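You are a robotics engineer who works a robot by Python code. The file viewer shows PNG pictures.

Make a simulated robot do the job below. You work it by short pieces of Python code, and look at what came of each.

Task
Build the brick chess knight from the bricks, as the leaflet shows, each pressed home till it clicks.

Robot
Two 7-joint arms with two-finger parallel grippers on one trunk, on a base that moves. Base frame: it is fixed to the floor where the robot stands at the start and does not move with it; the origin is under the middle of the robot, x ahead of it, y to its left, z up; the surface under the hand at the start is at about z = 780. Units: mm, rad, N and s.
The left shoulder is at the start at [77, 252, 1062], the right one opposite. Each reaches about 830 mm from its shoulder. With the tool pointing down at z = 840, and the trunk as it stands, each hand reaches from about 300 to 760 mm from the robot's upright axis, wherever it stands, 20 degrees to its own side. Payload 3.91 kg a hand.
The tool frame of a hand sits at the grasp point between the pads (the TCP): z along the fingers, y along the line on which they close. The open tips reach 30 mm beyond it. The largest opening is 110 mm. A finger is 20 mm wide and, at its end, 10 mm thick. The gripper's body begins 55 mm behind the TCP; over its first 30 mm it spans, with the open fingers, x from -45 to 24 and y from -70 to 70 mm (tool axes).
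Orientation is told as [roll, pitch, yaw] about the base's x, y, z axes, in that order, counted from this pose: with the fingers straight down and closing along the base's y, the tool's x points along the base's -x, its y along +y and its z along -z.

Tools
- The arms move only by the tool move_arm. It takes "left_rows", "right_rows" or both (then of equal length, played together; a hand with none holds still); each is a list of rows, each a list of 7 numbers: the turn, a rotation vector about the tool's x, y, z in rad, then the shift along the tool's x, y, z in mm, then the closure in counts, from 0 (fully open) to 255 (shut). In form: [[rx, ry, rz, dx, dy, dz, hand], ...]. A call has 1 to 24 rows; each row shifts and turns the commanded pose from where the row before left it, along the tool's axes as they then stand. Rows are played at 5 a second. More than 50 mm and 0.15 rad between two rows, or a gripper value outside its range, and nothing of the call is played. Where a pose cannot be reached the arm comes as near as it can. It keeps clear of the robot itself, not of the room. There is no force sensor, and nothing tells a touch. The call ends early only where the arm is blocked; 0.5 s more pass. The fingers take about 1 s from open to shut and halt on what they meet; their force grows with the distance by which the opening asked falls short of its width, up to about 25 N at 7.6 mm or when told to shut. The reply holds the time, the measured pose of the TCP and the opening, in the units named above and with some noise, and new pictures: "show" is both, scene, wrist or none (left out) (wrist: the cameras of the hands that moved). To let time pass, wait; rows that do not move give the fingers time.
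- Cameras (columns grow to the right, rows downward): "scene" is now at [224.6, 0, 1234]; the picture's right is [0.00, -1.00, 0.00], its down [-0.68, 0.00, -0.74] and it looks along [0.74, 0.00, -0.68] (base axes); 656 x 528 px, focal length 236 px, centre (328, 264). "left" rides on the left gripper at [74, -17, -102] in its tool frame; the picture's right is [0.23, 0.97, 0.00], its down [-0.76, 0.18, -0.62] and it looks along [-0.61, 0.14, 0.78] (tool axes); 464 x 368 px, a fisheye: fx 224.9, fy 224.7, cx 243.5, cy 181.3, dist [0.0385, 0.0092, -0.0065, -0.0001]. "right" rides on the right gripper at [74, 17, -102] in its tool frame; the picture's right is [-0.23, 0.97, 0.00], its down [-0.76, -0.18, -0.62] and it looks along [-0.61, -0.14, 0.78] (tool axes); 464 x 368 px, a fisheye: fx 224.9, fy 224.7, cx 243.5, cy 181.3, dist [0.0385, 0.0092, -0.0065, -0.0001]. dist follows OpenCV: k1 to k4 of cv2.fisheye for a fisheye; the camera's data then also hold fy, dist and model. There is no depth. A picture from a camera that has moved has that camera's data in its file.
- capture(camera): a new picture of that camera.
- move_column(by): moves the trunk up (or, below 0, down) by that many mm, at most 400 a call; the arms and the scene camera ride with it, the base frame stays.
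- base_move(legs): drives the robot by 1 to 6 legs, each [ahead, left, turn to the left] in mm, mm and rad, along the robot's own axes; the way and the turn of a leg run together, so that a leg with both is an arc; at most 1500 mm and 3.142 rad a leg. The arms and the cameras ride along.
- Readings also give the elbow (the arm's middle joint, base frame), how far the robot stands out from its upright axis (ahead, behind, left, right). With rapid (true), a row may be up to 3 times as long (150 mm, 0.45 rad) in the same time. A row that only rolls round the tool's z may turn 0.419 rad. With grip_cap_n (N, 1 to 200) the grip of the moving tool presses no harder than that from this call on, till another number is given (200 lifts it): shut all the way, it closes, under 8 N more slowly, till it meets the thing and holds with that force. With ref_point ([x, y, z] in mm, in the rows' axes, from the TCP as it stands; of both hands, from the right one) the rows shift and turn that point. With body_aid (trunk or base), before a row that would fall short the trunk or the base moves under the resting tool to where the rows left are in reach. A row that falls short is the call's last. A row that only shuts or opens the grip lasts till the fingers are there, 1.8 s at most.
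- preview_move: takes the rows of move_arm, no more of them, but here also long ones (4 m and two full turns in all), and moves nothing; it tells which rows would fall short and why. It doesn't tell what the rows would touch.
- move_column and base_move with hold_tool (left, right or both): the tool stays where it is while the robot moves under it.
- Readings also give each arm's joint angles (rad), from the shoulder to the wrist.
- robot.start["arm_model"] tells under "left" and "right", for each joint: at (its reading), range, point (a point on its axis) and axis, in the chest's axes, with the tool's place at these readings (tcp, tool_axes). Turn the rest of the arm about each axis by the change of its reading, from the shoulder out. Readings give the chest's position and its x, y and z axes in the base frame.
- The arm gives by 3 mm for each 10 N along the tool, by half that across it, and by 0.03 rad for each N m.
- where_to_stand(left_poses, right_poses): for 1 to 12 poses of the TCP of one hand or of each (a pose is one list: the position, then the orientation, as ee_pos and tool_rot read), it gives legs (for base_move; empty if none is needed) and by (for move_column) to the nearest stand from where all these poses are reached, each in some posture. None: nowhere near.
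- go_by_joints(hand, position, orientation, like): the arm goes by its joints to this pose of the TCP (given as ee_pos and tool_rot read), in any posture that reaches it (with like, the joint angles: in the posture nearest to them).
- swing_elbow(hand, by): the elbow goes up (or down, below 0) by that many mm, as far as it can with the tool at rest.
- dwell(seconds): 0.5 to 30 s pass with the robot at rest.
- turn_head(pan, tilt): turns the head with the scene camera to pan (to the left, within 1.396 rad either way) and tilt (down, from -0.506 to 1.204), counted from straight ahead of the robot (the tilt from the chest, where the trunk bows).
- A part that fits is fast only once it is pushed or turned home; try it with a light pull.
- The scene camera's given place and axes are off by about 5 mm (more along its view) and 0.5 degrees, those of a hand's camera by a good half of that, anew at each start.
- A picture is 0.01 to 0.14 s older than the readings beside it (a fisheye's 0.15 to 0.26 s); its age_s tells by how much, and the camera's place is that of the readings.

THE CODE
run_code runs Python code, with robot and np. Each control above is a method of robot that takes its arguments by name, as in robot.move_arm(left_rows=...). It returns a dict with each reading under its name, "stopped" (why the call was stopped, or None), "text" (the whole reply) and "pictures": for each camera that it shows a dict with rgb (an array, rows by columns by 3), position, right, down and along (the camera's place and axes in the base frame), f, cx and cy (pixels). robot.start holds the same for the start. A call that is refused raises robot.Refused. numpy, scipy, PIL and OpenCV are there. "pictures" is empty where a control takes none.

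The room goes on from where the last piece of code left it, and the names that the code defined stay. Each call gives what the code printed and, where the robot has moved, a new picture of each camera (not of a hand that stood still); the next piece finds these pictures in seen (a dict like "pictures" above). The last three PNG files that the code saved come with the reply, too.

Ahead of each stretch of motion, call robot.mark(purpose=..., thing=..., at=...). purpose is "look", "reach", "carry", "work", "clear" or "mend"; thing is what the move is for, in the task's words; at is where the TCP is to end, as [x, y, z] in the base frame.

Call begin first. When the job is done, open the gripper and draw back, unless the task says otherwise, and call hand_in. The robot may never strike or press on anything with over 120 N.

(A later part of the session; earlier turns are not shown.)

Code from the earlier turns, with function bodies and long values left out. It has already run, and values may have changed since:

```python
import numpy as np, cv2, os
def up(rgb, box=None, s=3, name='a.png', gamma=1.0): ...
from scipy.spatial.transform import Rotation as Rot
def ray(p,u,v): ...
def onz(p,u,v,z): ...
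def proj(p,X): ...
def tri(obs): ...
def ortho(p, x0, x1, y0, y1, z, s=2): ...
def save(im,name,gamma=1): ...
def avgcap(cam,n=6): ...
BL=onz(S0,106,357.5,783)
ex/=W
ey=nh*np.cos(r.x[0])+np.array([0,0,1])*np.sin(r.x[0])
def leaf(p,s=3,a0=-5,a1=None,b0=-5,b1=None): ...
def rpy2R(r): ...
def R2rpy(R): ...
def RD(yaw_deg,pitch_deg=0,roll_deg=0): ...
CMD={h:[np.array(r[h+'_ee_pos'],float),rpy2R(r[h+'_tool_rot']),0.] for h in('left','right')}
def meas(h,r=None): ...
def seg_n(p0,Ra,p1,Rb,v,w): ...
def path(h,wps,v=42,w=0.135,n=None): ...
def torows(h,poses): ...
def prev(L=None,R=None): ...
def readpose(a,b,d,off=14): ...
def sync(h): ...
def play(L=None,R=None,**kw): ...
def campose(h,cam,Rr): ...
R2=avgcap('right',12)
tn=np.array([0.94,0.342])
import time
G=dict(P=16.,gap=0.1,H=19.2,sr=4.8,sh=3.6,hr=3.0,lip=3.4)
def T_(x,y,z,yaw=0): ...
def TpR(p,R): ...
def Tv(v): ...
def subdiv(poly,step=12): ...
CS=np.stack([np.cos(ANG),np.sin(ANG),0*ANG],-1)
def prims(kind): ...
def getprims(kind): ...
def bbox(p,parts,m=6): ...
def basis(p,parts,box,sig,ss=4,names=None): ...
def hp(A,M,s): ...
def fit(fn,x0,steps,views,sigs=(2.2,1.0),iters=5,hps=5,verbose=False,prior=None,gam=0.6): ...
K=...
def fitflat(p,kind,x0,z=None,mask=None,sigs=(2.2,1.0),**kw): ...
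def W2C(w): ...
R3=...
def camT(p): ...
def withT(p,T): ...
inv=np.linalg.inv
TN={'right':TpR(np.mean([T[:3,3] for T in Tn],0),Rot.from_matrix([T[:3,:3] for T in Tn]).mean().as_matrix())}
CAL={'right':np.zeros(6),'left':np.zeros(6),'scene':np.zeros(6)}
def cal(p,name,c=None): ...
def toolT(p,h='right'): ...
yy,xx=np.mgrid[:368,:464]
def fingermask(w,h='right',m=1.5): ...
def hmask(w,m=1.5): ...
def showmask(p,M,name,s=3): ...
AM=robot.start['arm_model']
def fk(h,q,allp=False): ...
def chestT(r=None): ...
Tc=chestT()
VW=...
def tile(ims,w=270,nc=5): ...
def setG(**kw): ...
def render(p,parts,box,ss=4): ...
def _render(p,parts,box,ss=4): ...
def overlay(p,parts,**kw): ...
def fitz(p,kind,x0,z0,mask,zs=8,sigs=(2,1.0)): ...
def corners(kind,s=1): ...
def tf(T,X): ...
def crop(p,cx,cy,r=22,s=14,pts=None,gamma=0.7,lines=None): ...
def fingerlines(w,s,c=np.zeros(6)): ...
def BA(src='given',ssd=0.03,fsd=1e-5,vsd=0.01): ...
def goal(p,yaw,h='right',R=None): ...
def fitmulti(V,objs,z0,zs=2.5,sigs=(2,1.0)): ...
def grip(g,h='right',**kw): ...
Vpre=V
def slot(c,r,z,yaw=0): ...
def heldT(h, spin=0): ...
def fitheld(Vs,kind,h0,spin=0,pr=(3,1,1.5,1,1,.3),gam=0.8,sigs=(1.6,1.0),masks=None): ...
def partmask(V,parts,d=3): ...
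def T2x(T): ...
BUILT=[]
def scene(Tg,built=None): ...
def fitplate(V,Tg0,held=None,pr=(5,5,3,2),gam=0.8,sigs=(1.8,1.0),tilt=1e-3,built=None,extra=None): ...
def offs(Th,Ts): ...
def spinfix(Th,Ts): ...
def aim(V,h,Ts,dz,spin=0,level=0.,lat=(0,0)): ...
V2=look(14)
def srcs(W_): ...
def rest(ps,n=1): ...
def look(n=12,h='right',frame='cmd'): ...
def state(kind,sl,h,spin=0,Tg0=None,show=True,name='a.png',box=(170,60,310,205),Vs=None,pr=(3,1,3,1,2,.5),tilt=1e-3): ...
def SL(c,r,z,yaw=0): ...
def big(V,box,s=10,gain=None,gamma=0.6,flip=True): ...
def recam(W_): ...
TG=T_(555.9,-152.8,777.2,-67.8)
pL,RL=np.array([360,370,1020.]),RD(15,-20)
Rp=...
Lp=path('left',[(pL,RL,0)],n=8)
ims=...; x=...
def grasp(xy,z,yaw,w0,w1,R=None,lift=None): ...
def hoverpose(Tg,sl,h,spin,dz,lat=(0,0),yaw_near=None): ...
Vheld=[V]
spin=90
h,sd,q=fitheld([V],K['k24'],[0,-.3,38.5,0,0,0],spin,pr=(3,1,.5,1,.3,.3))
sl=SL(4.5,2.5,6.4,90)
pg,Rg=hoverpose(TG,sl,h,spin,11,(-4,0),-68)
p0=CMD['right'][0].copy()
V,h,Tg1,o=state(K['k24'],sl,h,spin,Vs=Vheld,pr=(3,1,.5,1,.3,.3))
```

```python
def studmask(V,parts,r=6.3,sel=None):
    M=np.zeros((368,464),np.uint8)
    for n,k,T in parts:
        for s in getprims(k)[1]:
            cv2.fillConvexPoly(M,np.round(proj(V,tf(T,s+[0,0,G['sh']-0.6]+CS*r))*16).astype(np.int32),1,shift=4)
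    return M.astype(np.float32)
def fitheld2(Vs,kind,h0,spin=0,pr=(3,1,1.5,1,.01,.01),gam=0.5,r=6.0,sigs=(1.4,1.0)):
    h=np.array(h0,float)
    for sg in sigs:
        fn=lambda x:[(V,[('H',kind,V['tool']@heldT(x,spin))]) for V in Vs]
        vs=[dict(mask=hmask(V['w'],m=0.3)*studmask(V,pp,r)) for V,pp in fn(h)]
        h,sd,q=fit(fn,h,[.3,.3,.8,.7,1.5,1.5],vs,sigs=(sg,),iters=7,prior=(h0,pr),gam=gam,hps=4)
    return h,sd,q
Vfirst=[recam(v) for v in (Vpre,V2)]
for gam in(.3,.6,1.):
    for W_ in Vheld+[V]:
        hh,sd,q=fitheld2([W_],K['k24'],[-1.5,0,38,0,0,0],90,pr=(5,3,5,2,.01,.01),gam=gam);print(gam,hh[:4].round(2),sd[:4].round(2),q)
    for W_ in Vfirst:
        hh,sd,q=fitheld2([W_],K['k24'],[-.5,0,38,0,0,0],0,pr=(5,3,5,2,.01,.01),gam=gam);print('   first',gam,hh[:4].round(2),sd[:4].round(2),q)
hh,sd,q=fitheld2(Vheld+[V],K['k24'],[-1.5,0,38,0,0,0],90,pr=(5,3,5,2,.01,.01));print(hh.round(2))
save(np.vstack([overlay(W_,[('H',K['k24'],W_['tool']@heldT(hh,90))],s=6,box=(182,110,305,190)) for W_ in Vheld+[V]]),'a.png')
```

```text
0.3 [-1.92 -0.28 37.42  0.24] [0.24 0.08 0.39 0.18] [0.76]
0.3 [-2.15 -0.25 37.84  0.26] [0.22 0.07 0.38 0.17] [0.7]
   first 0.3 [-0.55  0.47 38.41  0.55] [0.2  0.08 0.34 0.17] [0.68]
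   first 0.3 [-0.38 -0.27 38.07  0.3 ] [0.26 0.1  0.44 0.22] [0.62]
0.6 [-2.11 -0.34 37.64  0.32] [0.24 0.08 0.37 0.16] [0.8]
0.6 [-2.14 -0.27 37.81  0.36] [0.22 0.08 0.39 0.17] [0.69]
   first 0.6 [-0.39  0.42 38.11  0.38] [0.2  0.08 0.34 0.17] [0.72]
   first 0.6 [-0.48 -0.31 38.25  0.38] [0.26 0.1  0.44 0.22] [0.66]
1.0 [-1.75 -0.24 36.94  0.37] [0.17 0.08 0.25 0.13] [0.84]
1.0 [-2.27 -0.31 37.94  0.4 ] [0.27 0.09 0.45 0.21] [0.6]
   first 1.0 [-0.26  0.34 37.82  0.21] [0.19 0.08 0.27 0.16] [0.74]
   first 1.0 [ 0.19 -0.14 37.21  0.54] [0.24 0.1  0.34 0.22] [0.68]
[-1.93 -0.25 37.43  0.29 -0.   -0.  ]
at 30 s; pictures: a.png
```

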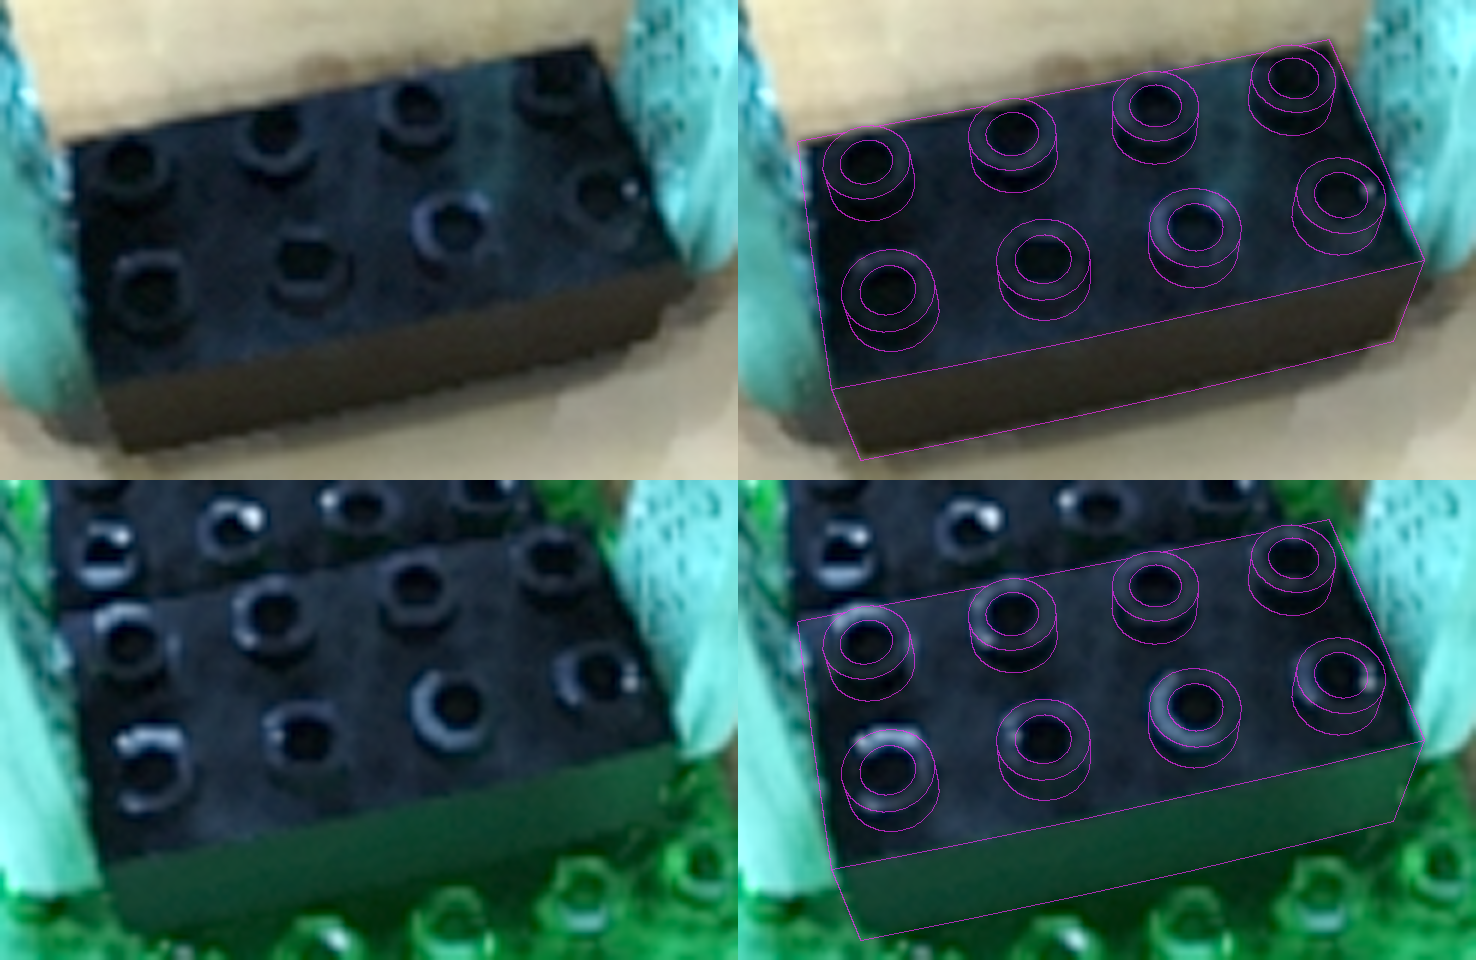

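```python
def vis_studmask(V,parts,r=6.0):
    return studmask(V,parts,r)
def fitplate2(V,Tg0,held=None,pr=(5,5,3,2),gam=0.5,tilt=1e-3,built=None,coarse=True):
    if coarse: Tg0,x,sd,q=fitplate(V,Tg0,held,pr=pr,gam=gam,sigs=(2.5,1.5),built=built)
    return fitplate(V,Tg0,held,pr=pr,gam=gam,sigs=(1.0,),tilt=tilt,built=built,extra=studmask(V,scene(Tg0,built),6.0))
def state(kind,sl,h,spin=0,Tg0=None,show=True,name='a.png',box=(170,60,310,205),Vs=None,pr=(3,.3,.5,.5,.01,.01),tilt=1e-3,V=None,keep=False):
    V=V or look()
    q1=None
    if not keep: h,sd,q1=fitheld2([V]+(Vs or []),kind,h,spin,pr=pr,gam=0.4)
    Tg0=TG if Tg0 is None else Tg0
    d=V['read'][:3,3]-V['cmd'][:3,3]
    if abs(d[2])>3: Tg0=T_(0,0,-d[2])@Tg0
    H_=('H',kind,V['tool']@heldT(h,spin))
    Tg,x,sd,q2=fitplate2(V,Tg0,H_,tilt=tilt)
    o=offs(H_[2],spinfix(H_[2],Tg@sl)); op=np.r_[(inv(Tg)@H_[2])[:3,3]-sl[:3,3],o[3]]
    print('held',h.round(2),q1,'plate',x.round(2),q2,'\n  OFFSET (plate axes)',op.round(2),'read-cmd',d.round(1))
    if show: save(overlay(V,scene(Tg)+[H_],s=5,box=box),name)
    return V,h,Tg,op
last=robot.dwell(seconds=0.5)
Vheld.append(V)
V,h,Tg1,o=state(K['k24'],sl,np.array([-2.1,-.28,37.9,.3,0,0]),spin,Vs=Vheld)
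print(fitplate(V,Tg1,('H',K['k24'],V['tool']@heldT(h,spin)))[1].round(2))
print(fitplate2(recam(V2),TG,('H',K['k24'],V2['cmd']@heldT([-.4,-.3,38,0,0,0])),built=[])[1].round(2),fitplate(recam(V2),TG,('H',K['k24'],V2['cmd']@heldT([-.4,-.3,38,0,0,0])),built=[])[1].round(2))
```

```text
held [-2.16 -0.27 37.78  0.3  -0.   -0.  ] [0.73, 0.78, 0.7] plate [ 557.56 -153.1   777.39  -67.88    0.     -0.  ] [0.65] 
  OFFSET (plate axes) [-2.51 -1.74  7.82  0.7 ] read-cmd [-0.2 -0.4 -0.2]
[ 557.6  -153.02  777.66  -67.83    0.     -0.  ]
[ 557.36 -152.94  775.29  -67.85   -0.      0.  ] [ 557.33 -152.96  775.34  -67.85   -0.      0.  ]
at 30 s; pictures: scene, a.png
```

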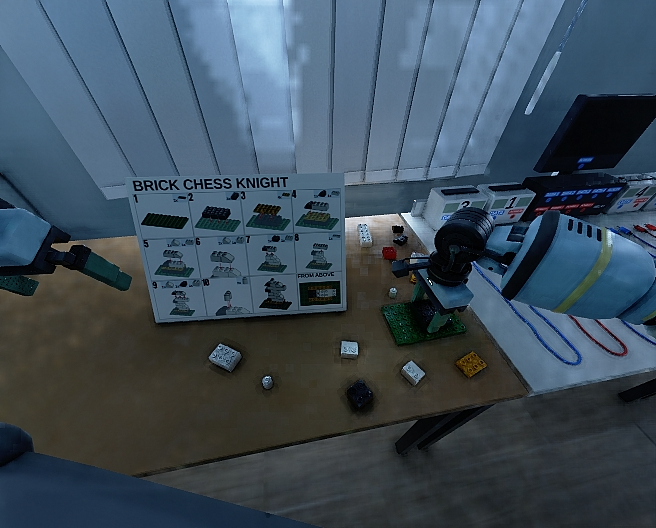

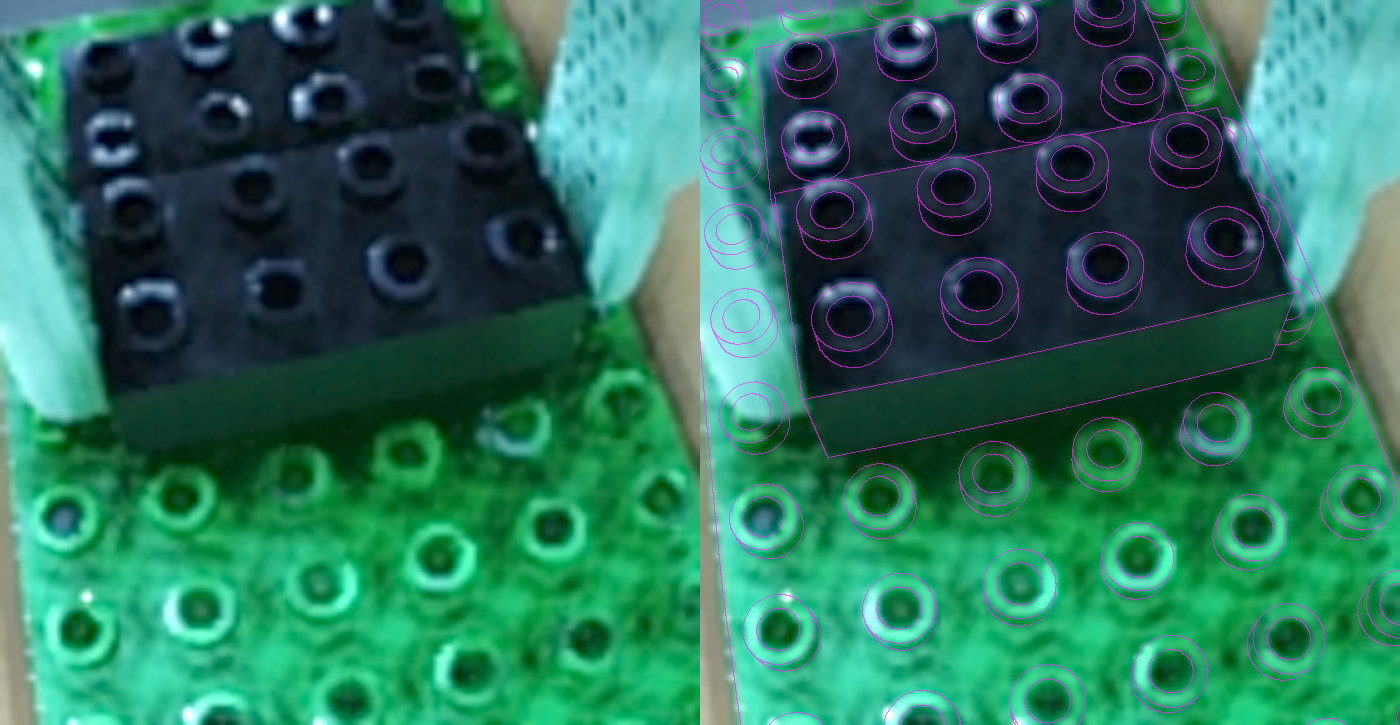

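```python
def seatpose(V,h,spin,Tg,sl,dz,lat=(0,0)):
    Th=V['tool']@heldT(h,spin); Ts=spinfix(Th,Tg@T_(lat[0],lat[1],dz)@sl)
    Tt=Ts@inv(heldT(np.array(h)*[1,1,1,1,0,0],spin)); return Tt[:3,3],Tt[:3,:3]
def press(V,h,spin,Tg,sl,over=14,lat=(0,0),g=255):
    pa,Ra=seatpose(V,h,spin,Tg,sl,5.8,lat); pb,_=seatpose(V,h,spin,Tg,sl,0,lat)
    robot.mark(purpose="work",thing=THING,at=[float(v) for v in pb])
    play(R=rest(path('right',[(pa,Ra,g,6),(pa-[0,0,1.2],Ra,g),(pb,Ra,g,2.5),(pb-[0,0,over],Ra,g,4.8)]),3))
    return pb
THING="black 2x4 brick"
TG=Tg1
pb=press(V,h,spin,TG,sl,14,(-0.15,0))
V,h1,Tg1,o=state(K['k24'],sl,h,spin)
```

```text
right t 32.4 pos [ 557.1 -149.7  820.3] err [ 0.1  1.2 12.7] rpy [  0.1  -0.3 -68. ] rerr [-0.22 -0.21  0.23] w 62.6 q [2.044, 0.543, -1.604, 1.576, -1.649, 1.492, -0.916]
held [-2.23 -0.3  37.95  0.19 -0.   -0.  ] [0.72] plate [ 557.69 -153.33  763.04  -68.01   -0.      0.  ] [0.7] 
  OFFSET (plate axes) [-0.33 -0.06  0.18  0.02] read-cmd [ 0.1  1.2 12.7]
at 32 s; pictures: scene, right, a.png
```

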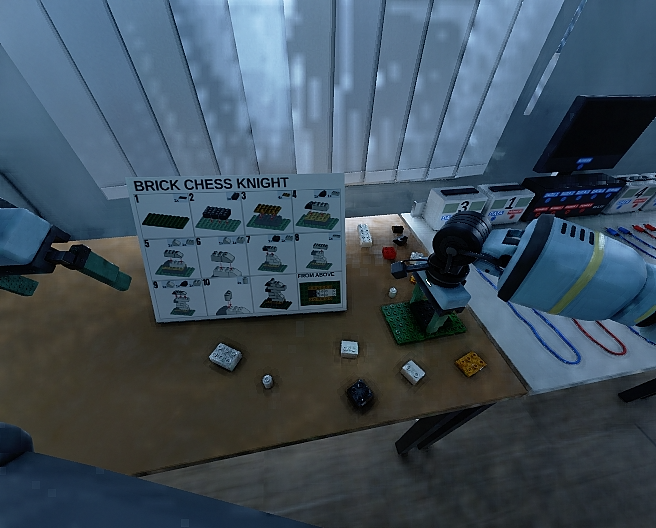

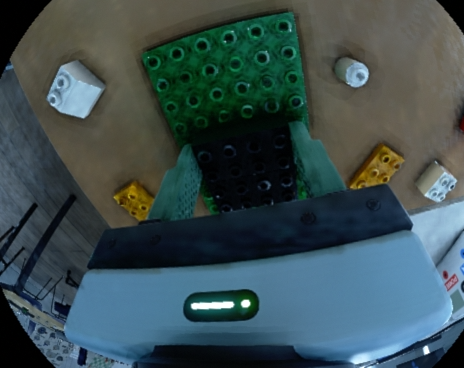

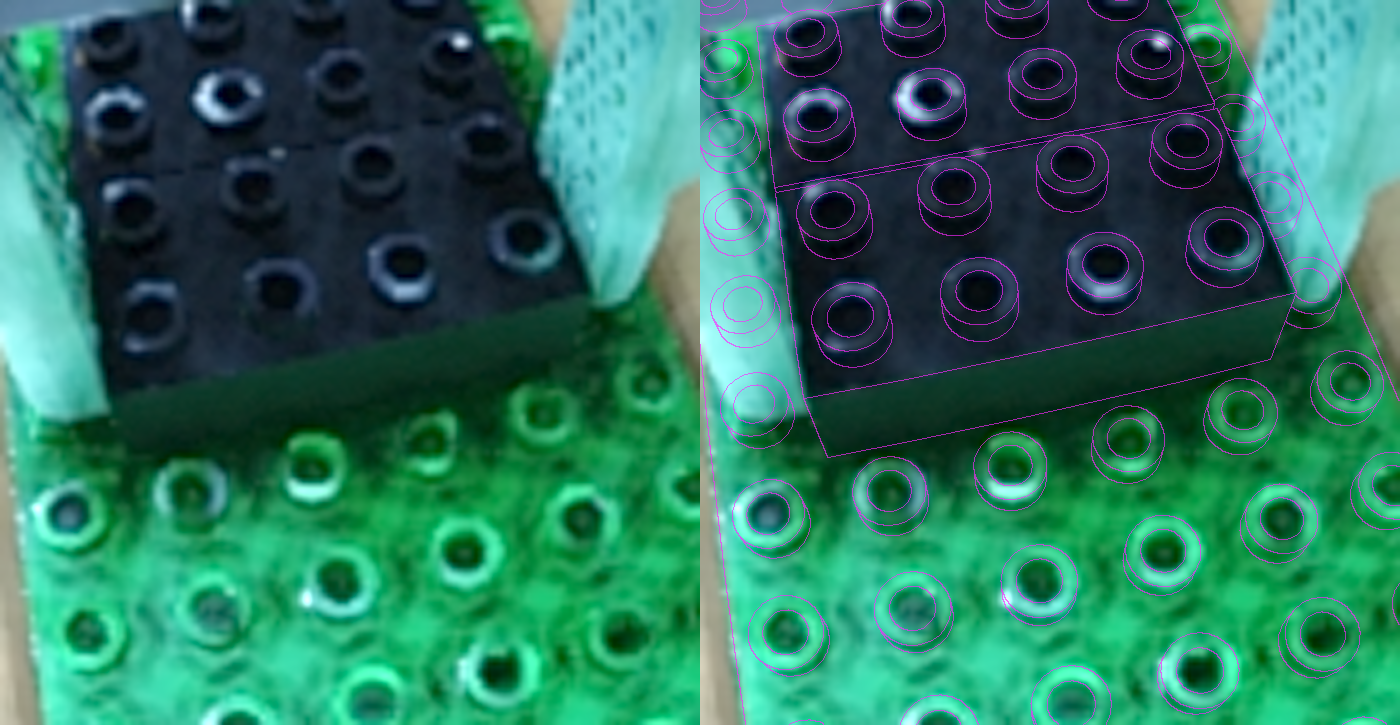

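```python
RNG=np.array(AM['right']['range'])
def jac(h,q):
    T,pts,axs=fk(h,q,True); return T,np.vstack([np.cross(axs,T[:3,3]-pts).T/1000,axs.T]),pts
def ikstep(h,q,Tt,Tc,it=12,Wt=None):
    Tl=inv(Tc)@Tt;q=np.array(q,float);Wi=np.ones(7) if Wt is None else np.array(Wt)
    for i in range(it):
        T,J,_=jac(h,q); e=np.r_[(Tl[:3,3]-T[:3,3])/1000,Rot.from_matrix(Tl[:3,:3]@T[:3,:3].T).as_rotvec()]
        if np.abs(e).max()<2e-5:break
        dq=Wi*(J.T@np.linalg.solve((J*Wi)@J.T+1e-5*np.eye(6),e)); q=np.clip(q+dq/max(1,np.abs(dq).max()/0.3),RNG[:,0],RNG[:,1])
    return q,np.abs(e).max()
def interpT(A,B,n):
    rv=Rot.from_matrix(A[:3,:3].T@B[:3,:3]).as_rotvec()
    return [TpR(A[:3,3]+(B[:3,3]-A[:3,3])*s,A[:3,:3]@Rot.from_rotvec(rv*s).as_matrix()) for s in np.arange(1,n+1)/n]
def simpath(h,q,Ts,Tc,n=20):
    T=Tc@fk(h,q)
    for B in Ts:
        for X in interpT(T,B,n): q,e=ikstep(h,q,X,Tc)
        T=B
    return q
def elbow(h,q,Tc): return tf(Tc,fk(h,q,True)[1][3])
seq=[VW[k][2] for k in('R0','R1','R2','R3')]+[[2.035,-0.003,-1.552,0.625,-1.646,1.501,0.012],[2.058,0.597,-1.581,1.552,-1.634,1.52,0.574],[2.101,0.054,-1.567,1.763,-1.606,1.581,0.456],[2.032,0.04,-1.635,1.742,-1.684,1.524,0.452],[2.059,0.552,-1.6,1.597,-1.634,1.503,-0.915]]
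for a,b in zip(seq,seq[1:]):
    q=simpath('right',a,[Tc@fk('right',b)],Tc);print((q-b).round(3),elbow('right',b,Tc).round(),(elbow('right',q,Tc)-elbow('right',b,Tc)).round())
seqL=[[2.131,0.737,-1.073,2.037,-1.335,2.011,-1.789],[2.213,1.253,-1.281,2.271,-2.162,1.536,-1.937],[1.953,1.307,-1.412,2.513,-2.498,1.499,-1.667],[2.18,0.572,-1.662,2.227,-2.433,1.784,-1.297],[2.389,1.518,-1.262,2.433,-1.454,1.782,-1.979]]
for a,b in zip(seqL,seqL[1:]):
    q=simpath('left',a,[Tc@fk('left',b)],Tc);print('L',(q-b).round(3),elbow('left',b,Tc).round(),(elbow('left',q,Tc)-elbow('left',b,Tc)).round())
o=robot.preview_move(right_rows=[[0,0,0,0,0,-100,0]]);print(o)
```

```text
[-0.231 -0.043  0.302 -0.    -0.1    0.159  0.016] [ 298. -500. 1093.] [ 11.   8. -44.]
[-0.001 -0.     0.003  0.    -0.003  0.001  0.   ] [ 410. -249. 1086.] [ 0.  0. -0.]
[-0.007 -0.     0.022  0.    -0.022  0.008 -0.   ] [ 410. -226. 1061.] [-0.  0. -2.]
[ 0.     0.    -0.001  0.     0.001 -0.     0.   ] [ 408. -221. 1029.] [ 0. -0.  0.]
[-0.022 -0.     0.032  0.    -0.018  0.019 -0.001] [ 368. -414. 1039.] [-0.  0. -5.]
[ 0.003  0.    -0.003  0.     0.002 -0.003  0.   ] [ 411. -240. 1051.] [ 0. -0.  1.]
[ 0.002 -0.    -0.002  0.     0.001 -0.002  0.   ] [ 409. -235. 1026.] [0. 0. 1.]
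[ 0.023 -0.001 -0.033 -0.     0.019 -0.021  0.001] [ 375. -401. 1038.] [1. 0. 6.]
L [-0.194 -0.027  0.222  0.    -0.028  0.06  -0.042] [ 207.  559. 1080.] [  8.  -3. -20.]
L [ 0.032  0.001 -0.035 -0.     0.001 -0.005  0.007] [ 191.  565. 1045.] [0. 0. 3.]
L [-0.195 -0.001  0.201  0.    -0.11   0.107 -0.144] [ 373.  407. 1072.] [ -2.  -0. -52.]
L [ 0.041  0.001 -0.042 -0.     0.001 -0.002 -0.   ] [ 119.  583. 1082.] [-0.  0.  1.]
{'stopped': None, 'text': 'every row is in reach', 'every row is in reach': '', 'pictures': {}}
at 32 s; pictures: scene
```

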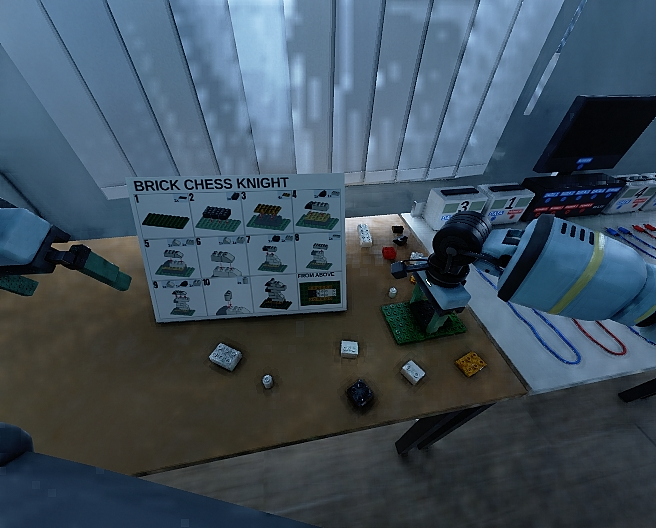

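```python
R2c=withT(R2,camT(R2)@Tv(CAL['right']));R3c=withT(R3,camT(R3)@Tv(CAL['right']))
S3=avgcap('scene',6)
save(big(S3,(330,150,480,270),9,flip=False),'a.png')
save(big(R2c,(340,0,464,100),11),'b.png')
for n,(u,v) in dict(footR=(134.5,1),footFrontR=(146,178),ribBack=(60,24),ribFront=(85,170)).items(): print(n,onz(R3c,u,v,781).round())
print('footR from R2',onz(R2c,310,17,781).round())
# far table edge
for u,v in((203,185),(300,127),(400,70),(440,50)): X=onz(R2c,u,v,777);print(X.round(),round(X[:2]@tn))
```

```text
footR [732.  65. 781.]
footFrontR [548.  17. 781.]
ribBack [699. 142. 781.]
ribFront [527. 103. 781.]
footR from R2 [736.  70. 781.]
[1021. -114.  777.] 921
[946.  92. 777.] 921
[848. 356. 777.] 919
[793. 525. 777.] 925
at 32 s; pictures: a.png, b.png
```

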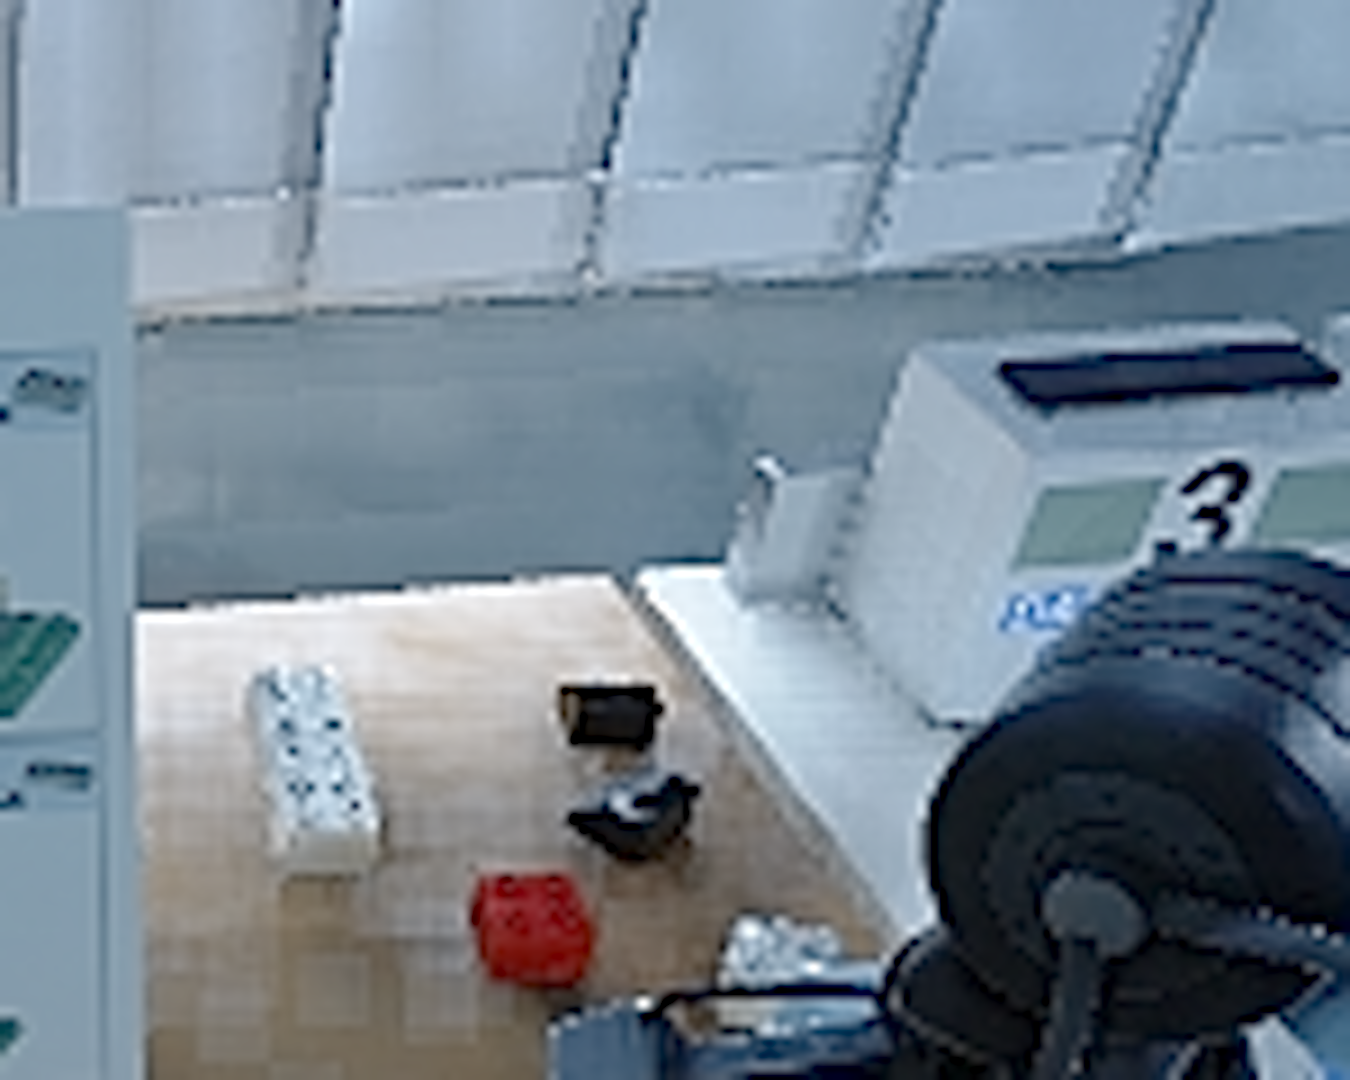

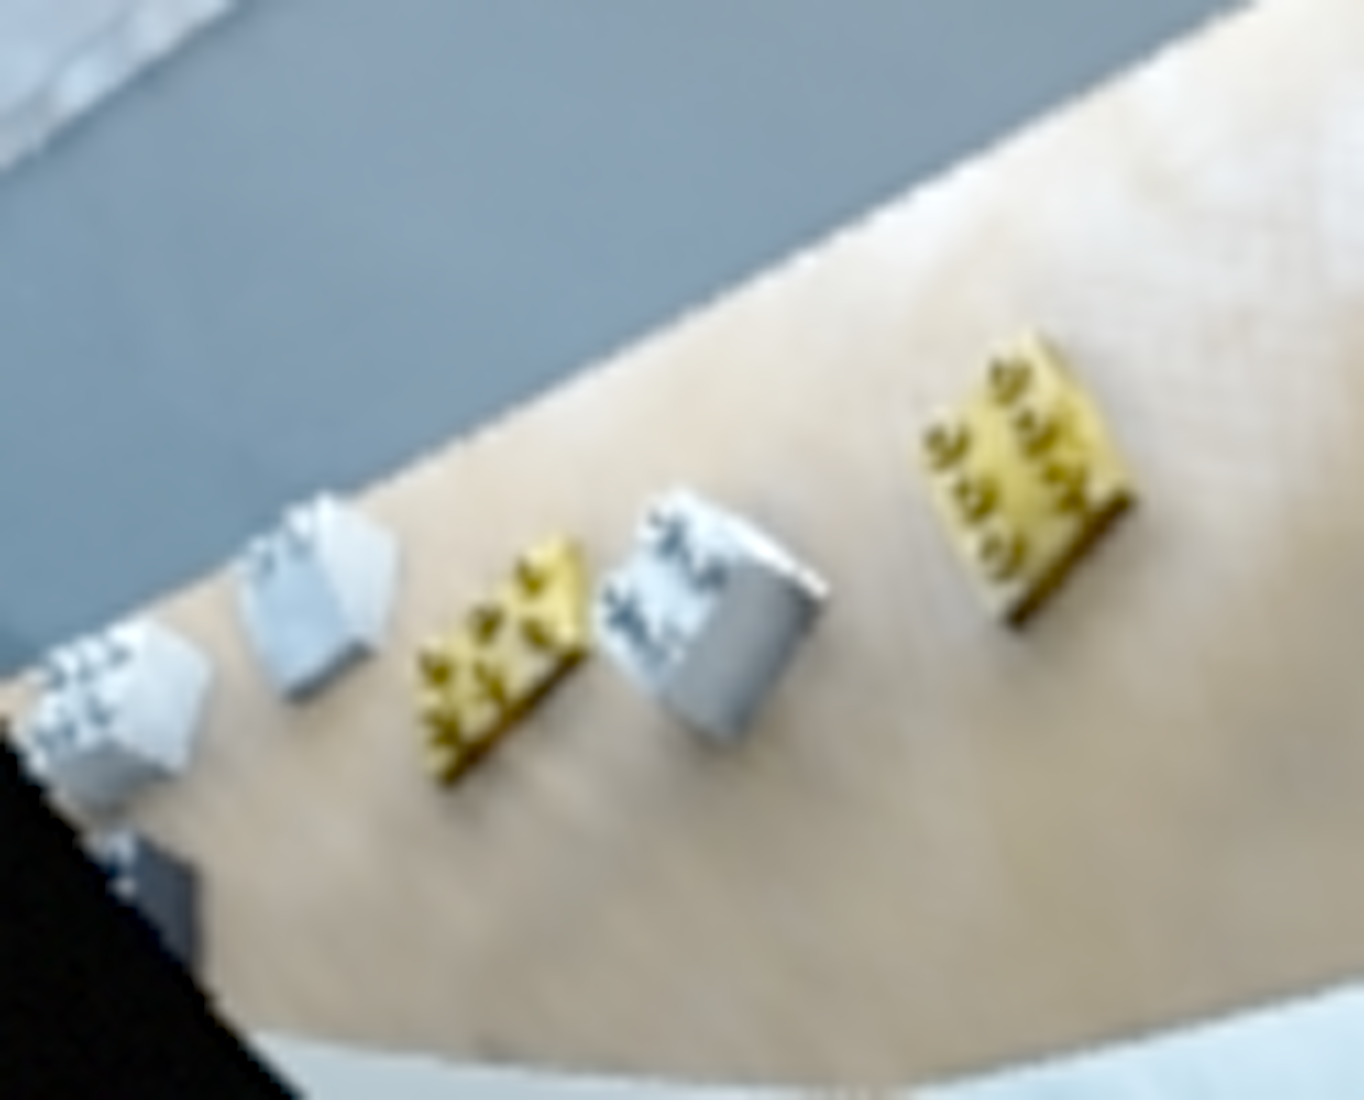

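```python
ZT=777.3
BR_={}; ims=[]
R2d=withT(R2c,T_(-3.5,-1.2,-0.5)@camT(R2c))
def ffit(p,name,kind,x0,mask=None,sigs=(2.5,1.5,1.0),yaws=(0,)):
    best=None
    for dy in yaws:
        xx=[x0[0],x0[1],x0[2]+dy]
        x,sd,q=fitflat(p,kind,xx,mask=mask,sigs=sigs,prior=(xx,[15,15,.01 if kind[0]=='r' else 25]))
        if best is None or q[0]>best[1][0]: best=(x,q)
    x,q=best;BR_[name]=(kind,x);print(name,x.round(1),q);ims.append(overlay(p,[('o',kind,T_(x[0],x[1],ZT,x[2]))],s=9,both=False))
def pxy(p,u,v,z): return onz(p,u,v,z)[:2]
m=hmask(110); m2=np.ones_like(m); m2[np.hypot(xx-243.5,yy-181.3)>253]=0
def bp(X,Y): return 464-X/11-.5,100-Y/11-.5
ffit(R2d,'y3',K['y'],[*pxy(R2d,*bp(1020,470),784),40],m,yaws=(-15,0,15))
ffit(R2d,'w22b',K['b22'],[*pxy(R2d,*bp(665,575),797),-20],m,yaws=(-15,0,15))
ffit(R2d,'y4',K['y'],[*pxy(R2d,*bp(505,655),784),-45],m,yaws=(-15,0,15))
ffit(R2d,'ws3',K['sl'],[*pxy(R2d,*bp(320,595),785),-160],m2,yaws=(-30,0,30,60))
ffit(R2d,'w23b',K['b23'],[*pxy(R2d,*bp(90,690),797),-30],m2,yaws=(-30,0,30,60))
print('k24c',pxy(R2d,*bp(120,850),797),pxy(R2d,*bp(200,1000),778))
ffit(R2d,'w24',K['w24'],[848,95,-30],m,yaws=(-10,0,10))
ffit(R2d,'w26',K['b26'],[843,1,13],m)
ffit(R2d,'ks1',K['sl'],[*pxy(R2d,185,117,790),50],m,yaws=(-15,0,15))
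ffit(R2d,'ks2',K['sl'],[*pxy(R2d,196,143,795),5],m,yaws=(-15,0,15))
ffit(V,'ws1',K['sl'],[452,3,0],V['mask'],yaws=(0,)) if False else None
ffit(V,'ws2',K['sl'],[428,-120,-40],V['mask'],yaws=(0,90,180,270)) if False else None
save(tile(ims,270,5),'a.png')
```

```text
y3 [801.6 219.1  49.2] [0.87]
w22b [772.9 289.9 -21.7] [0.71]
y4 [763.4 367.5 -47.3] [0.86]
ws3 [ 773.3  461.8 -150.2] [0.69]
w23b [739.7 531.6  -9.3] [0.7]
k24c [701.46369541 474.75365295] [679.07405652 451.55968085]
w24 [852.9  96.  -22.4] [0.55]
w26 [842.8  -0.6  13.2] [0.73]
ks1 [ 842.1 -114.1   49.8] [0.82]
ks2 [ 905.9 -107.7    6.2] [0.93]
at 32 s; pictures: a.png
```

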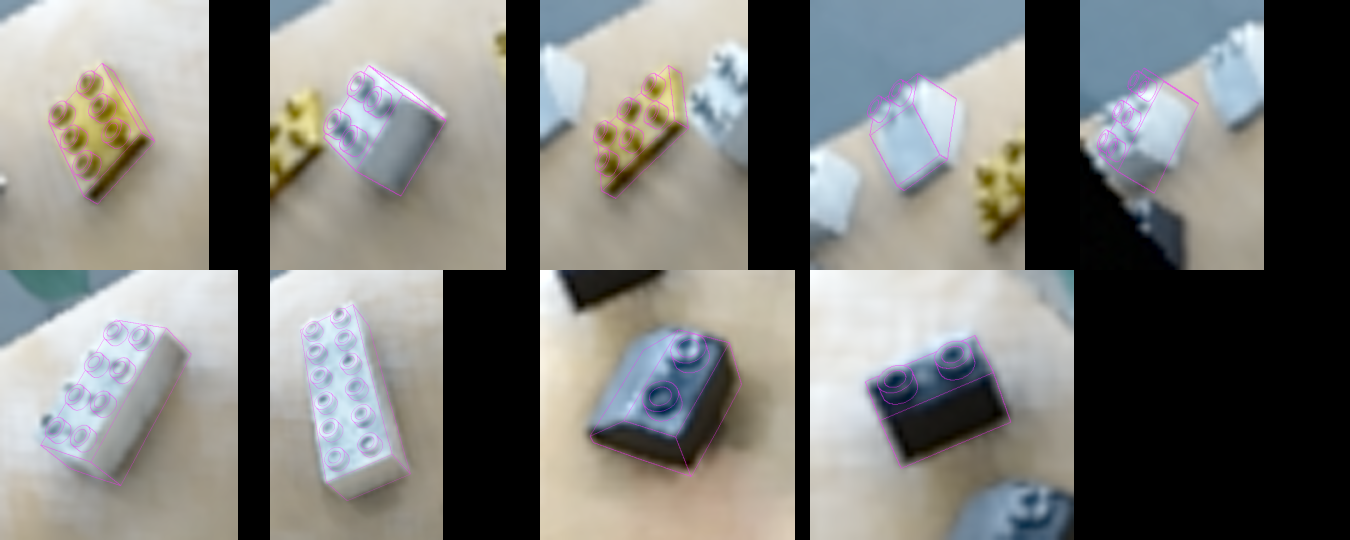

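```python
LBL=BL+[0,-11,-3];  nl=np.cross(ex,ey)
def dleaf(X):
    D=np.asarray(X)-LBL; a=D@ex;b=D@ey;n=D@nl
    return np.sqrt((a-np.clip(a,0,422))**2+(b-np.clip(b,0,298))**2+n**2)-2
def armspheres(h,q,Tc):
    T,pts,axs=fk(h,q,True);T=Tc@T;pts=tf(Tc,pts);S_,E,Wr=pts[1],pts[3],pts[5];o=[]
    for s in np.linspace(0,1,7):o.append((*(S_+(E-S_)*s),70))
    for s in np.linspace(0,.78,8):o.append((*(E+(Wr-E)*s),63))
    o.append((*Wr,58))
    for z in(-150,-115):o.append((*tf(T,[0,0,z]),48))
    for y in(-45,0,45):o.append((*tf(T,[-10,y,-75]),42))
    sy=17 if h=='right' else -17
    o.append((*tf(T,[80,sy,-110]),36));o.append((*tf(T,[60,sy,-150]),30))
    for y in(-45,45):
        for z in(-30,0,20):o.append((*tf(T,[0,y,z]),15))
    return np.array(o)
def clear(h,q,Tc,parts=False):
    s=armspheres(h,q,Tc);d=dleaf(s[:,:3])-s[:,3]
    return (d[:16].min(),d[16:].min()) if parts else d.min()
Tc0=TpR([59.5,0,1072],chestT(robot.start)[:3,:3])
def standT(x,y,hd,by=0): return T_(x,y,by,hd)@Tc0
def swivels(h,q,Tt,Tc):
    out=[]
    q,e=ikstep(h,q,Tt,Tc,it=60)
    if e>1e-3: return out
    for sg in(1,-1):
        qq=q.copy();prevn=None
        for i in range(30):
            out.append(qq.copy())
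            T,J,_=jac(h,qq);n=np.linalg.svd(J)[2][-1]
            if prevn is None: n*=sg*np.sign(n[2])
            elif n@prevn<0:n=-n
            prevn=n;qq,e=ikstep(h,qq+0.15*n,Tt,Tc)
            if e>1e-3 or (qq-RNG[:,0]).min()<.02 or (RNG[:,1]-qq).min()<.02:break
    return out
qref=np.array([2.05,0.55,-1.6,1.6,-1.63,1.5,0.])
def best(x,y,Tc,z=816,h='right'):
    hd=np.degrees(np.arctan2(Tc[1,0],Tc[0,0]));S_=tf(Tc,[20,-252,0]);d=np.degrees(np.arctan2(y-S_[1],x-S_[0]))
    rel=((d-hd+180)%360-180)
    q0=qref.copy();q0[1]=np.clip(0.55+np.radians(12-rel),-0.3,2.4)
    qs=[q for q in swivels(h,q0,TpR([x,y,z],RD(d-150)),Tc) if min((q-RNG[:,0]).min(),(RNG[:,1]-q).min())>0.1]
    if not qs: return None
    c=[clear(h,q,Tc,True)[0] for q in qs];i=int(np.argmax(c));return round(c[i]),qs[i]
PTS=dict(k24c=(690,485),w23b=(738,530),ws3=(773,462),y4=(763,367),w22b=(773,290),y3=(802,219),w24=(852,97),ks2=(906,-108),plate=(557,-153),y1=(466,-233),ws2=(428,-120),ws1=(452,3),k22=(372,-25),r1=(362,140),w23a=(400,240))
t0=time.time()
for st in[(150,300,60,100),(150,225,45,100),(150,225,30,100),(150,225,30,0),(150,150,60,100),(180,150,45,100),(180,150,45,180),(150,225,45,180)]:
    Tq=standT(*st);print(st,tf(Tq,[20,-252,0]).round(),{n:(lambda b:b and b[0])(best(*xy,Tq)) for n,xy in PTS.items()})
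print(time.time()-t0)
```

```text
(150, 300, 60, 100) [ 406.  240. 1161.] {'k24c': 50, 'w23b': 61, 'ws3': 47, 'y4': 28, 'w22b': 80, 'y3': 86, 'w24': 96, 'ks2': 14, 'plate': None, 'y1': None, 'ws2': None, 'ws1': None, 'k22': None, 'r1': None, 'w23a': None}
(150, 225, 45, 100) [ 382.  101. 1161.] {'k24c': 41, 'w23b': 51, 'ws3': 62, 'y4': 59, 'w22b': 45, 'y3': 26, 'w24': 36, 'ks2': 114, 'plate': 151, 'y1': 217, 'ws2': None, 'ws1': None, 'k22': None, 'r1': None, 'w23a': None}
(150, 225, 30, 100) [ 342.   45. 1161.] {'k24c': 7, 'w23b': None, 'ws3': 8, 'y4': 36, 'w22b': 34, 'y3': 26, 'w24': 35, 'ks2': 120, 'plate': 151, 'y1': 257, 'ws2': None, 'ws1': None, 'k22': None, 'r1': None, 'w23a': None}
(150, 225, 30, 0) [ 342.   45. 1061.] {'k24c': -5, 'w23b': -41, 'ws3': -5, 'y4': 17, 'w22b': 9, 'y3': 0, 'w24': 34, 'ks2': 126, 'plate': 151, 'y1': None, 'ws2': None, 'ws1': None, 'k22': None, 'r1': None, 'w23a': None}
(150, 150, 60, 100) [ 406.   90. 1161.] {'k24c': 48, 'w23b': 55, 'ws3': 55, 'y4': 62, 'w22b': 47, 'y3': 26, 'w24': 88, 'ks2': 123, 'plate': 151, 'y1': None, 'ws2': None, 'ws1': None, 'k22': None, 'r1': None, 'w23a': None}
(180, 150, 45, 100) [ 412.   26. 1161.] {'k24c': 34, 'w23b': 20, 'ws3': 47, 'y4': 68, 'w22b': 61, 'y3': 55, 'w24': 67, 'ks2': 153, 'plate': None, 'y1': None, 'ws2': None, 'ws1': None, 'k22': None, 'r1': None, 'w23a': None}
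(180, 150, 45, 180) [ 412.   26. 1241.] {'k24c': 32, 'w23b': None, 'ws3': 57, 'y4': 71, 'w22b': 69, 'y3': 67, 'w24': 75, 'ks2': 167, 'plate': 151, 'y1': None, 'ws2': None, 'ws1': None, 'k22': None, 'r1': None, 'w23a': 14}
(150, 225, 45, 180) [ 382.  101. 1241.] {'k24c': 42, 'w23b': 53, 'ws3': 72, 'y4': 70, 'w22b': 58, 'y3': 55, 'w24': 54, 'ks2': 108, 'plate': 151, 'y1': None, 'ws2': None, 'ws1': None, 'k22': None, 'r1': None, 'w23a': None}
7.205425977706909
at 32 s; pictures: none, as the robot has not moved
```

```python
from scipy.optimize import brentq
def rot(a,t):
    Kx=np.array([[0,-a[2],a[1]],[a[2],0,-a[0]],[-a[1],a[0],0]]);return np.eye(3)+np.sin(t)*Kx+(1-np.cos(t))*Kx@Kx
AX={h:np.array([np.array(a)/np.linalg.norm(a) for a in AM[h]['axis']]) for h in AM};PT={h:np.array(AM[h]['point']) for h in AM};AT={h:np.array(AM[h]['at']) for h in AM}
T0={h:fk(h,AT[h]) for h in AM}
def fk(h,q,allp=False):
    Rm=np.eye(3);t=np.zeros(3);pts=np.zeros((7,3));axs=np.zeros((7,3))
    for i in range(7):
        a=AX[h][i];p=PT[h][i];pts[i]=Rm@p+t;axs[i]=Rm@a;Ri=rot(a,q[i]-AT[h][i]);Rm=Rm@Ri;t=pts[i]-Rm@p
    T=TpR(t,Rm)@T0[h]
    return (T,pts,axs) if allp else T
def ang(a,u,v):
    u=u-a*(a@u);v=v-a*(a@v);return np.arctan2(a@np.cross(u,v),u@v)
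def dec(Rm,a1,a2,a3):
    C=(a1@a2)*(a2@a3);A=a1@a3-C;B=a1@np.cross(a2,a3);v=(a1@Rm@a3-C)/np.hypot(A,B)
    if abs(v)>1:return[]
    o=[]
    for s in(1,-1):
        t2=np.arctan2(B,A)+s*np.arccos(v);R2_=rot(a2,t2);o.append(np.array([ang(a1,R2_@a3,Rm@a3),t2,ang(a3,Rm.T@a1,R2_.T@a1)]))
    return o
def wrap(q,i):
    mid=RNG[i].mean(1);return (q-mid+np.pi)%(2*np.pi)-np.pi+mid
def ikall(h,Tt,Tc,psis=np.radians(np.arange(0,360,6)),m=0.08,m7=None):
    Tl=inv(Tc)@Tt;P_,A_,at=PT[h],AX[h],AT[h];S_=P_[1]
    Wt=tf(Tl@inv(T0[h]),P_[5])-S_;d=np.linalg.norm(Wt)
    wl=lambda q4:rot(A_[3],q4-at[3])@(P_[5]-P_[3])+P_[3]-S_
    f=lambda q4:np.linalg.norm(wl(q4))-d
    if f(0.25)<0 or f(RNG[3,1]-m)>0:return[]
    q4=brentq(f,0.25,RNG[3,1]);w=wl(q4)/d;u=Wt/d;c=np.cross(w,u);Rb=rot(c/np.linalg.norm(c),np.arctan2(np.linalg.norm(c),w@u));out=[]
    for ps in psis:
        Rs=rot(u,ps)@Rb
        for t in dec(Rs,*A_[:3]):
            qa=wrap(t+at[:3],[0,1,2])
            if (qa<RNG[:3,0]+m).any() or (qa>RNG[:3,1]-m).any():continue
            Rw=(Rs@rot(A_[3],q4-at[3])).T@Tl[:3,:3]@T0[h][:3,:3].T
            for t2 in dec(Rw,*A_[4:]):
                qb=wrap(t2+at[4:],[4,5,6])
                if (np.abs(qb[:2])>RNG[4:6,1]-m).any() or qb[1]<0 or (m7 is not None and abs(qb[2])>3-m7):continue
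                out.append(np.r_[qa,q4,qb])
    return out
def best(x,y,Tc,z=816,h='right'):
    qs=[q for q in ikall(h,TpR([x,y,z],RD(0)),Tc) if (q[2]<0.3)]
    if not qs:return None
    c=[clear(h,q,Tc,True)[0] for q in qs];i=int(np.argmax(c));return round(c[i]),qs[i]
qq=ikall('right',TpR([557,-153,820],RD(-68)),Tc0);print(len(qq),(Tc0@fk('right',qq[0]))[:3,3])
t0=time.time()
for st in[(150,300,60,100),(150,225,45,100),(150,225,30,100),(150,150,60,100),(180,150,45,100),(180,150,45,180),(150,225,45,180),(150,225,60,180),(100,200,60,180),(100,250,50,180)]:
    Tq=standT(*st);print(st,tf(Tq,[20,-252,0]).round(),{n:(lambda b:b and b[0])(best(*xy,Tq)) for n,xy in PTS.items()})
print(time.time()-t0)
Tq=standT(150,225,45,180)
for n,xy in PTS.items():
    b=best(*xy,Tq)
    if b: print(n,b[0],b[1].round(2),elbow('right',b[1],Tq).round())
```

```text
14 [ 557.05738415 -153.01733903  819.96225378]
(150, 300, 60, 100) [ 406.  240. 1161.] {'k24c': 59, 'w23b': 96, 'ws3': 107, 'y4': 88, 'w22b': 81, 'y3': 89, 'w24': 96, 'ks2': 24, 'plate': 41, 'y1': 43, 'ws2': 25, 'ws1': 47, 'k22': 18, 'r1': None, 'w23a': None}
(150, 225, 45, 100) [ 382.  101. 1161.] {'k24c': 41, 'w23b': 52, 'ws3': 66, 'y4': 60, 'w22b': 64, 'y3': 69, 'w24': 77, 'ks2': 114, 'plate': 151, 'y1': 217, 'ws2': None, 'ws1': None, 'k22': None, 'r1': None, 'w23a': None}
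(150, 225, 30, 100) [ 342.   45. 1161.] {'k24c': 8, 'w23b': None, 'ws3': 9, 'y4': 37, 'w22b': 34, 'y3': 31, 'w24': 47, 'ks2': 120, 'plate': 151, 'y1': 257, 'ws2': None, 'ws1': None, 'k22': None, 'r1': None, 'w23a': None}
(150, 150, 60, 100) [ 406.   90. 1161.] {'k24c': 48, 'w23b': 55, 'ws3': 57, 'y4': 77, 'w22b': 71, 'y3': 77, 'w24': 89, 'ks2': 123, 'plate': 151, 'y1': 93, 'ws2': None, 'ws1': None, 'k22': None, 'r1': None, 'w23a': None}
(180, 150, 45, 100) [ 412.   26. 1161.] {'k24c': 33, 'w23b': 20, 'ws3': 46, 'y4': 68, 'w22b': 62, 'y3': 71, 'w24': 82, 'ks2': 153, 'plate': None, 'y1': 208, 'ws2': None, 'ws1': None, 'k22': None, 'r1': None, 'w23a': None}
(180, 150, 45, 180) [ 412.   26. 1241.] {'k24c': 32, 'w23b': None, 'ws3': 57, 'y4': 71, 'w22b': 68, 'y3': 69, 'w24': 91, 'ks2': 167, 'plate': 151, 'y1': 226, 'ws2': None, 'ws1': None, 'k22': None, 'r1': None, 'w23a': 116}
(150, 225, 45, 180) [ 382.  101. 1241.] {'k24c': 42, 'w23b': 53, 'ws3': 74, 'y4': 70, 'w22b': 59, 'y3': 77, 'w24': 87, 'ks2': 108, 'plate': 151, 'y1': 222, 'ws2': 194, 'ws1': None, 'k22': None, 'r1': None, 'w23a': None}
(150, 225, 60, 180) [ 406.  165. 1241.] {'k24c': 57, 'w23b': 90, 'ws3': 103, 'y4': 90, 'w22b': 82, 'y3': 90, 'w24': 100, 'ks2': 86, 'plate': 95, 'y1': 145, 'ws2': 124, 'ws1': 71, 'k22': 182, 'r1': None, 'w23a': None}
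(100, 200, 60, 180) [ 356.  140. 1241.] {'k24c': 40, 'w23b': 56, 'ws3': 70, 'y4': 72, 'w22b': 67, 'y3': 73, 'w24': 77, 'ks2': None, 'plate': 145, 'y1': 135, 'ws2': None, 'ws1': 94, 'k22': 150, 'r1': None, 'w23a': None}
(100, 250, 50, 180) [ 342.  147. 1241.] {'k24c': 36, 'w23b': 49, 'ws3': 62, 'y4': 56, 'w22b': 63, 'y3': 69, 'w24': 70, 'ks2': None, 'plate': 151, 'y1': 179, 'ws2': 180, 'ws1': 102, 'k22': 142, 'r1': None, 'w23a': None}
5.490321159362793
k24c 42 [ 2.14  0.34 -2.41  1.3  -1.28  0.77 -1.52] [ 673.  264. 1220.]
w23b 53 [ 2.06  0.18 -2.48  0.88 -0.93  0.86 -1.87] [ 643.  304. 1194.]
ws3 74 [ 2.09  0.39 -2.42  1.07 -1.09  0.82 -1.86] [ 681.  246. 1206.]
y4 70 [ 2.18  0.66 -2.46  1.44 -1.36  0.73 -1.68] [ 710.  163. 1232.]
w22b 59 [ 2.18  0.9  -2.42  1.58 -1.54  0.76 -1.7 ] [ 716.   84. 1229.]
y3 77 [-0.71  2.46  0.06  1.57 -0.81  0.34 -2.22] [ 711.  135. 1289.]
w24 87 [-0.75  2.48 -0.33  1.42  0.44  0.39  2.8 ] [ 713.  132. 1279.]
ks2 108 [ 1.5   1.4  -1.83  0.82 -0.95  0.89  3.14] [ 656.  -82. 1185.]
plate 151 [ 1.37  2.01 -2.29  2.04 -2.43  0.21 -1.77] [ 530. -191. 1311.]
y1 222 [ 0.96  1.79 -2.46  1.92  1.81  0.48  0.33] [ 585. -162. 1282.]
ws2 194 [ 1.07  1.76 -2.47  2.27  2.47  0.63 -0.37] [ 587. -162. 1267.]
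at 32 s; pictures: none, as the robot has not moved
```

```python
def pull(pb,kind,sl,h,spin,up=2.5,g=255):
    p=CMD['right'][0].copy();p[2]=pb[2]
    play(R=rest(path('right',[(p,None,g,8),(p+[0,0,up],None,g,3)]),3),quiet=True)
    V,h1,Tg1,o=state(kind,sl,h,spin)
    return V,h1,Tg1,o
V,h1,Tg1,o=pull(pb,K['k24'],sl,h,spin)
def pinhole(p,along,upv=(0,0,1),f=450,size=(800,800)):
    a=np.array(along,float);a/=np.linalg.norm(a);r_=np.cross(a,upv);r_/=np.linalg.norm(r_);d=np.cross(a,r_)
    U,Vv=np.meshgrid(np.arange(size[0])-size[0]/2,np.arange(size[1])-size[1]/2)
    uv=proj(p,np.array(p['position'])+a*f+U[...,None]*r_+Vv[...,None]*d).astype(np.float32)
    return cv2.remap(p['rgb'],uv[...,0],uv[...,1],cv2.INTER_CUBIC)
save(pinhole(Vheld[0],[-0.7,-0.35,-0.55],f=600)*1.6,'b.png',0.6)
```

```text
held [-2.16 -0.26 37.86  0.23 -0.   -0.  ] [0.7] plate [ 557.7  -153.34  779.5   -67.99   -0.      0.  ] [0.7] 
  OFFSET (plate axes) [-0.41 -0.03  0.31  0.05] read-cmd [-0.5  0.6 -1.7]
at 34 s; pictures: scene, a.png, b.png
```

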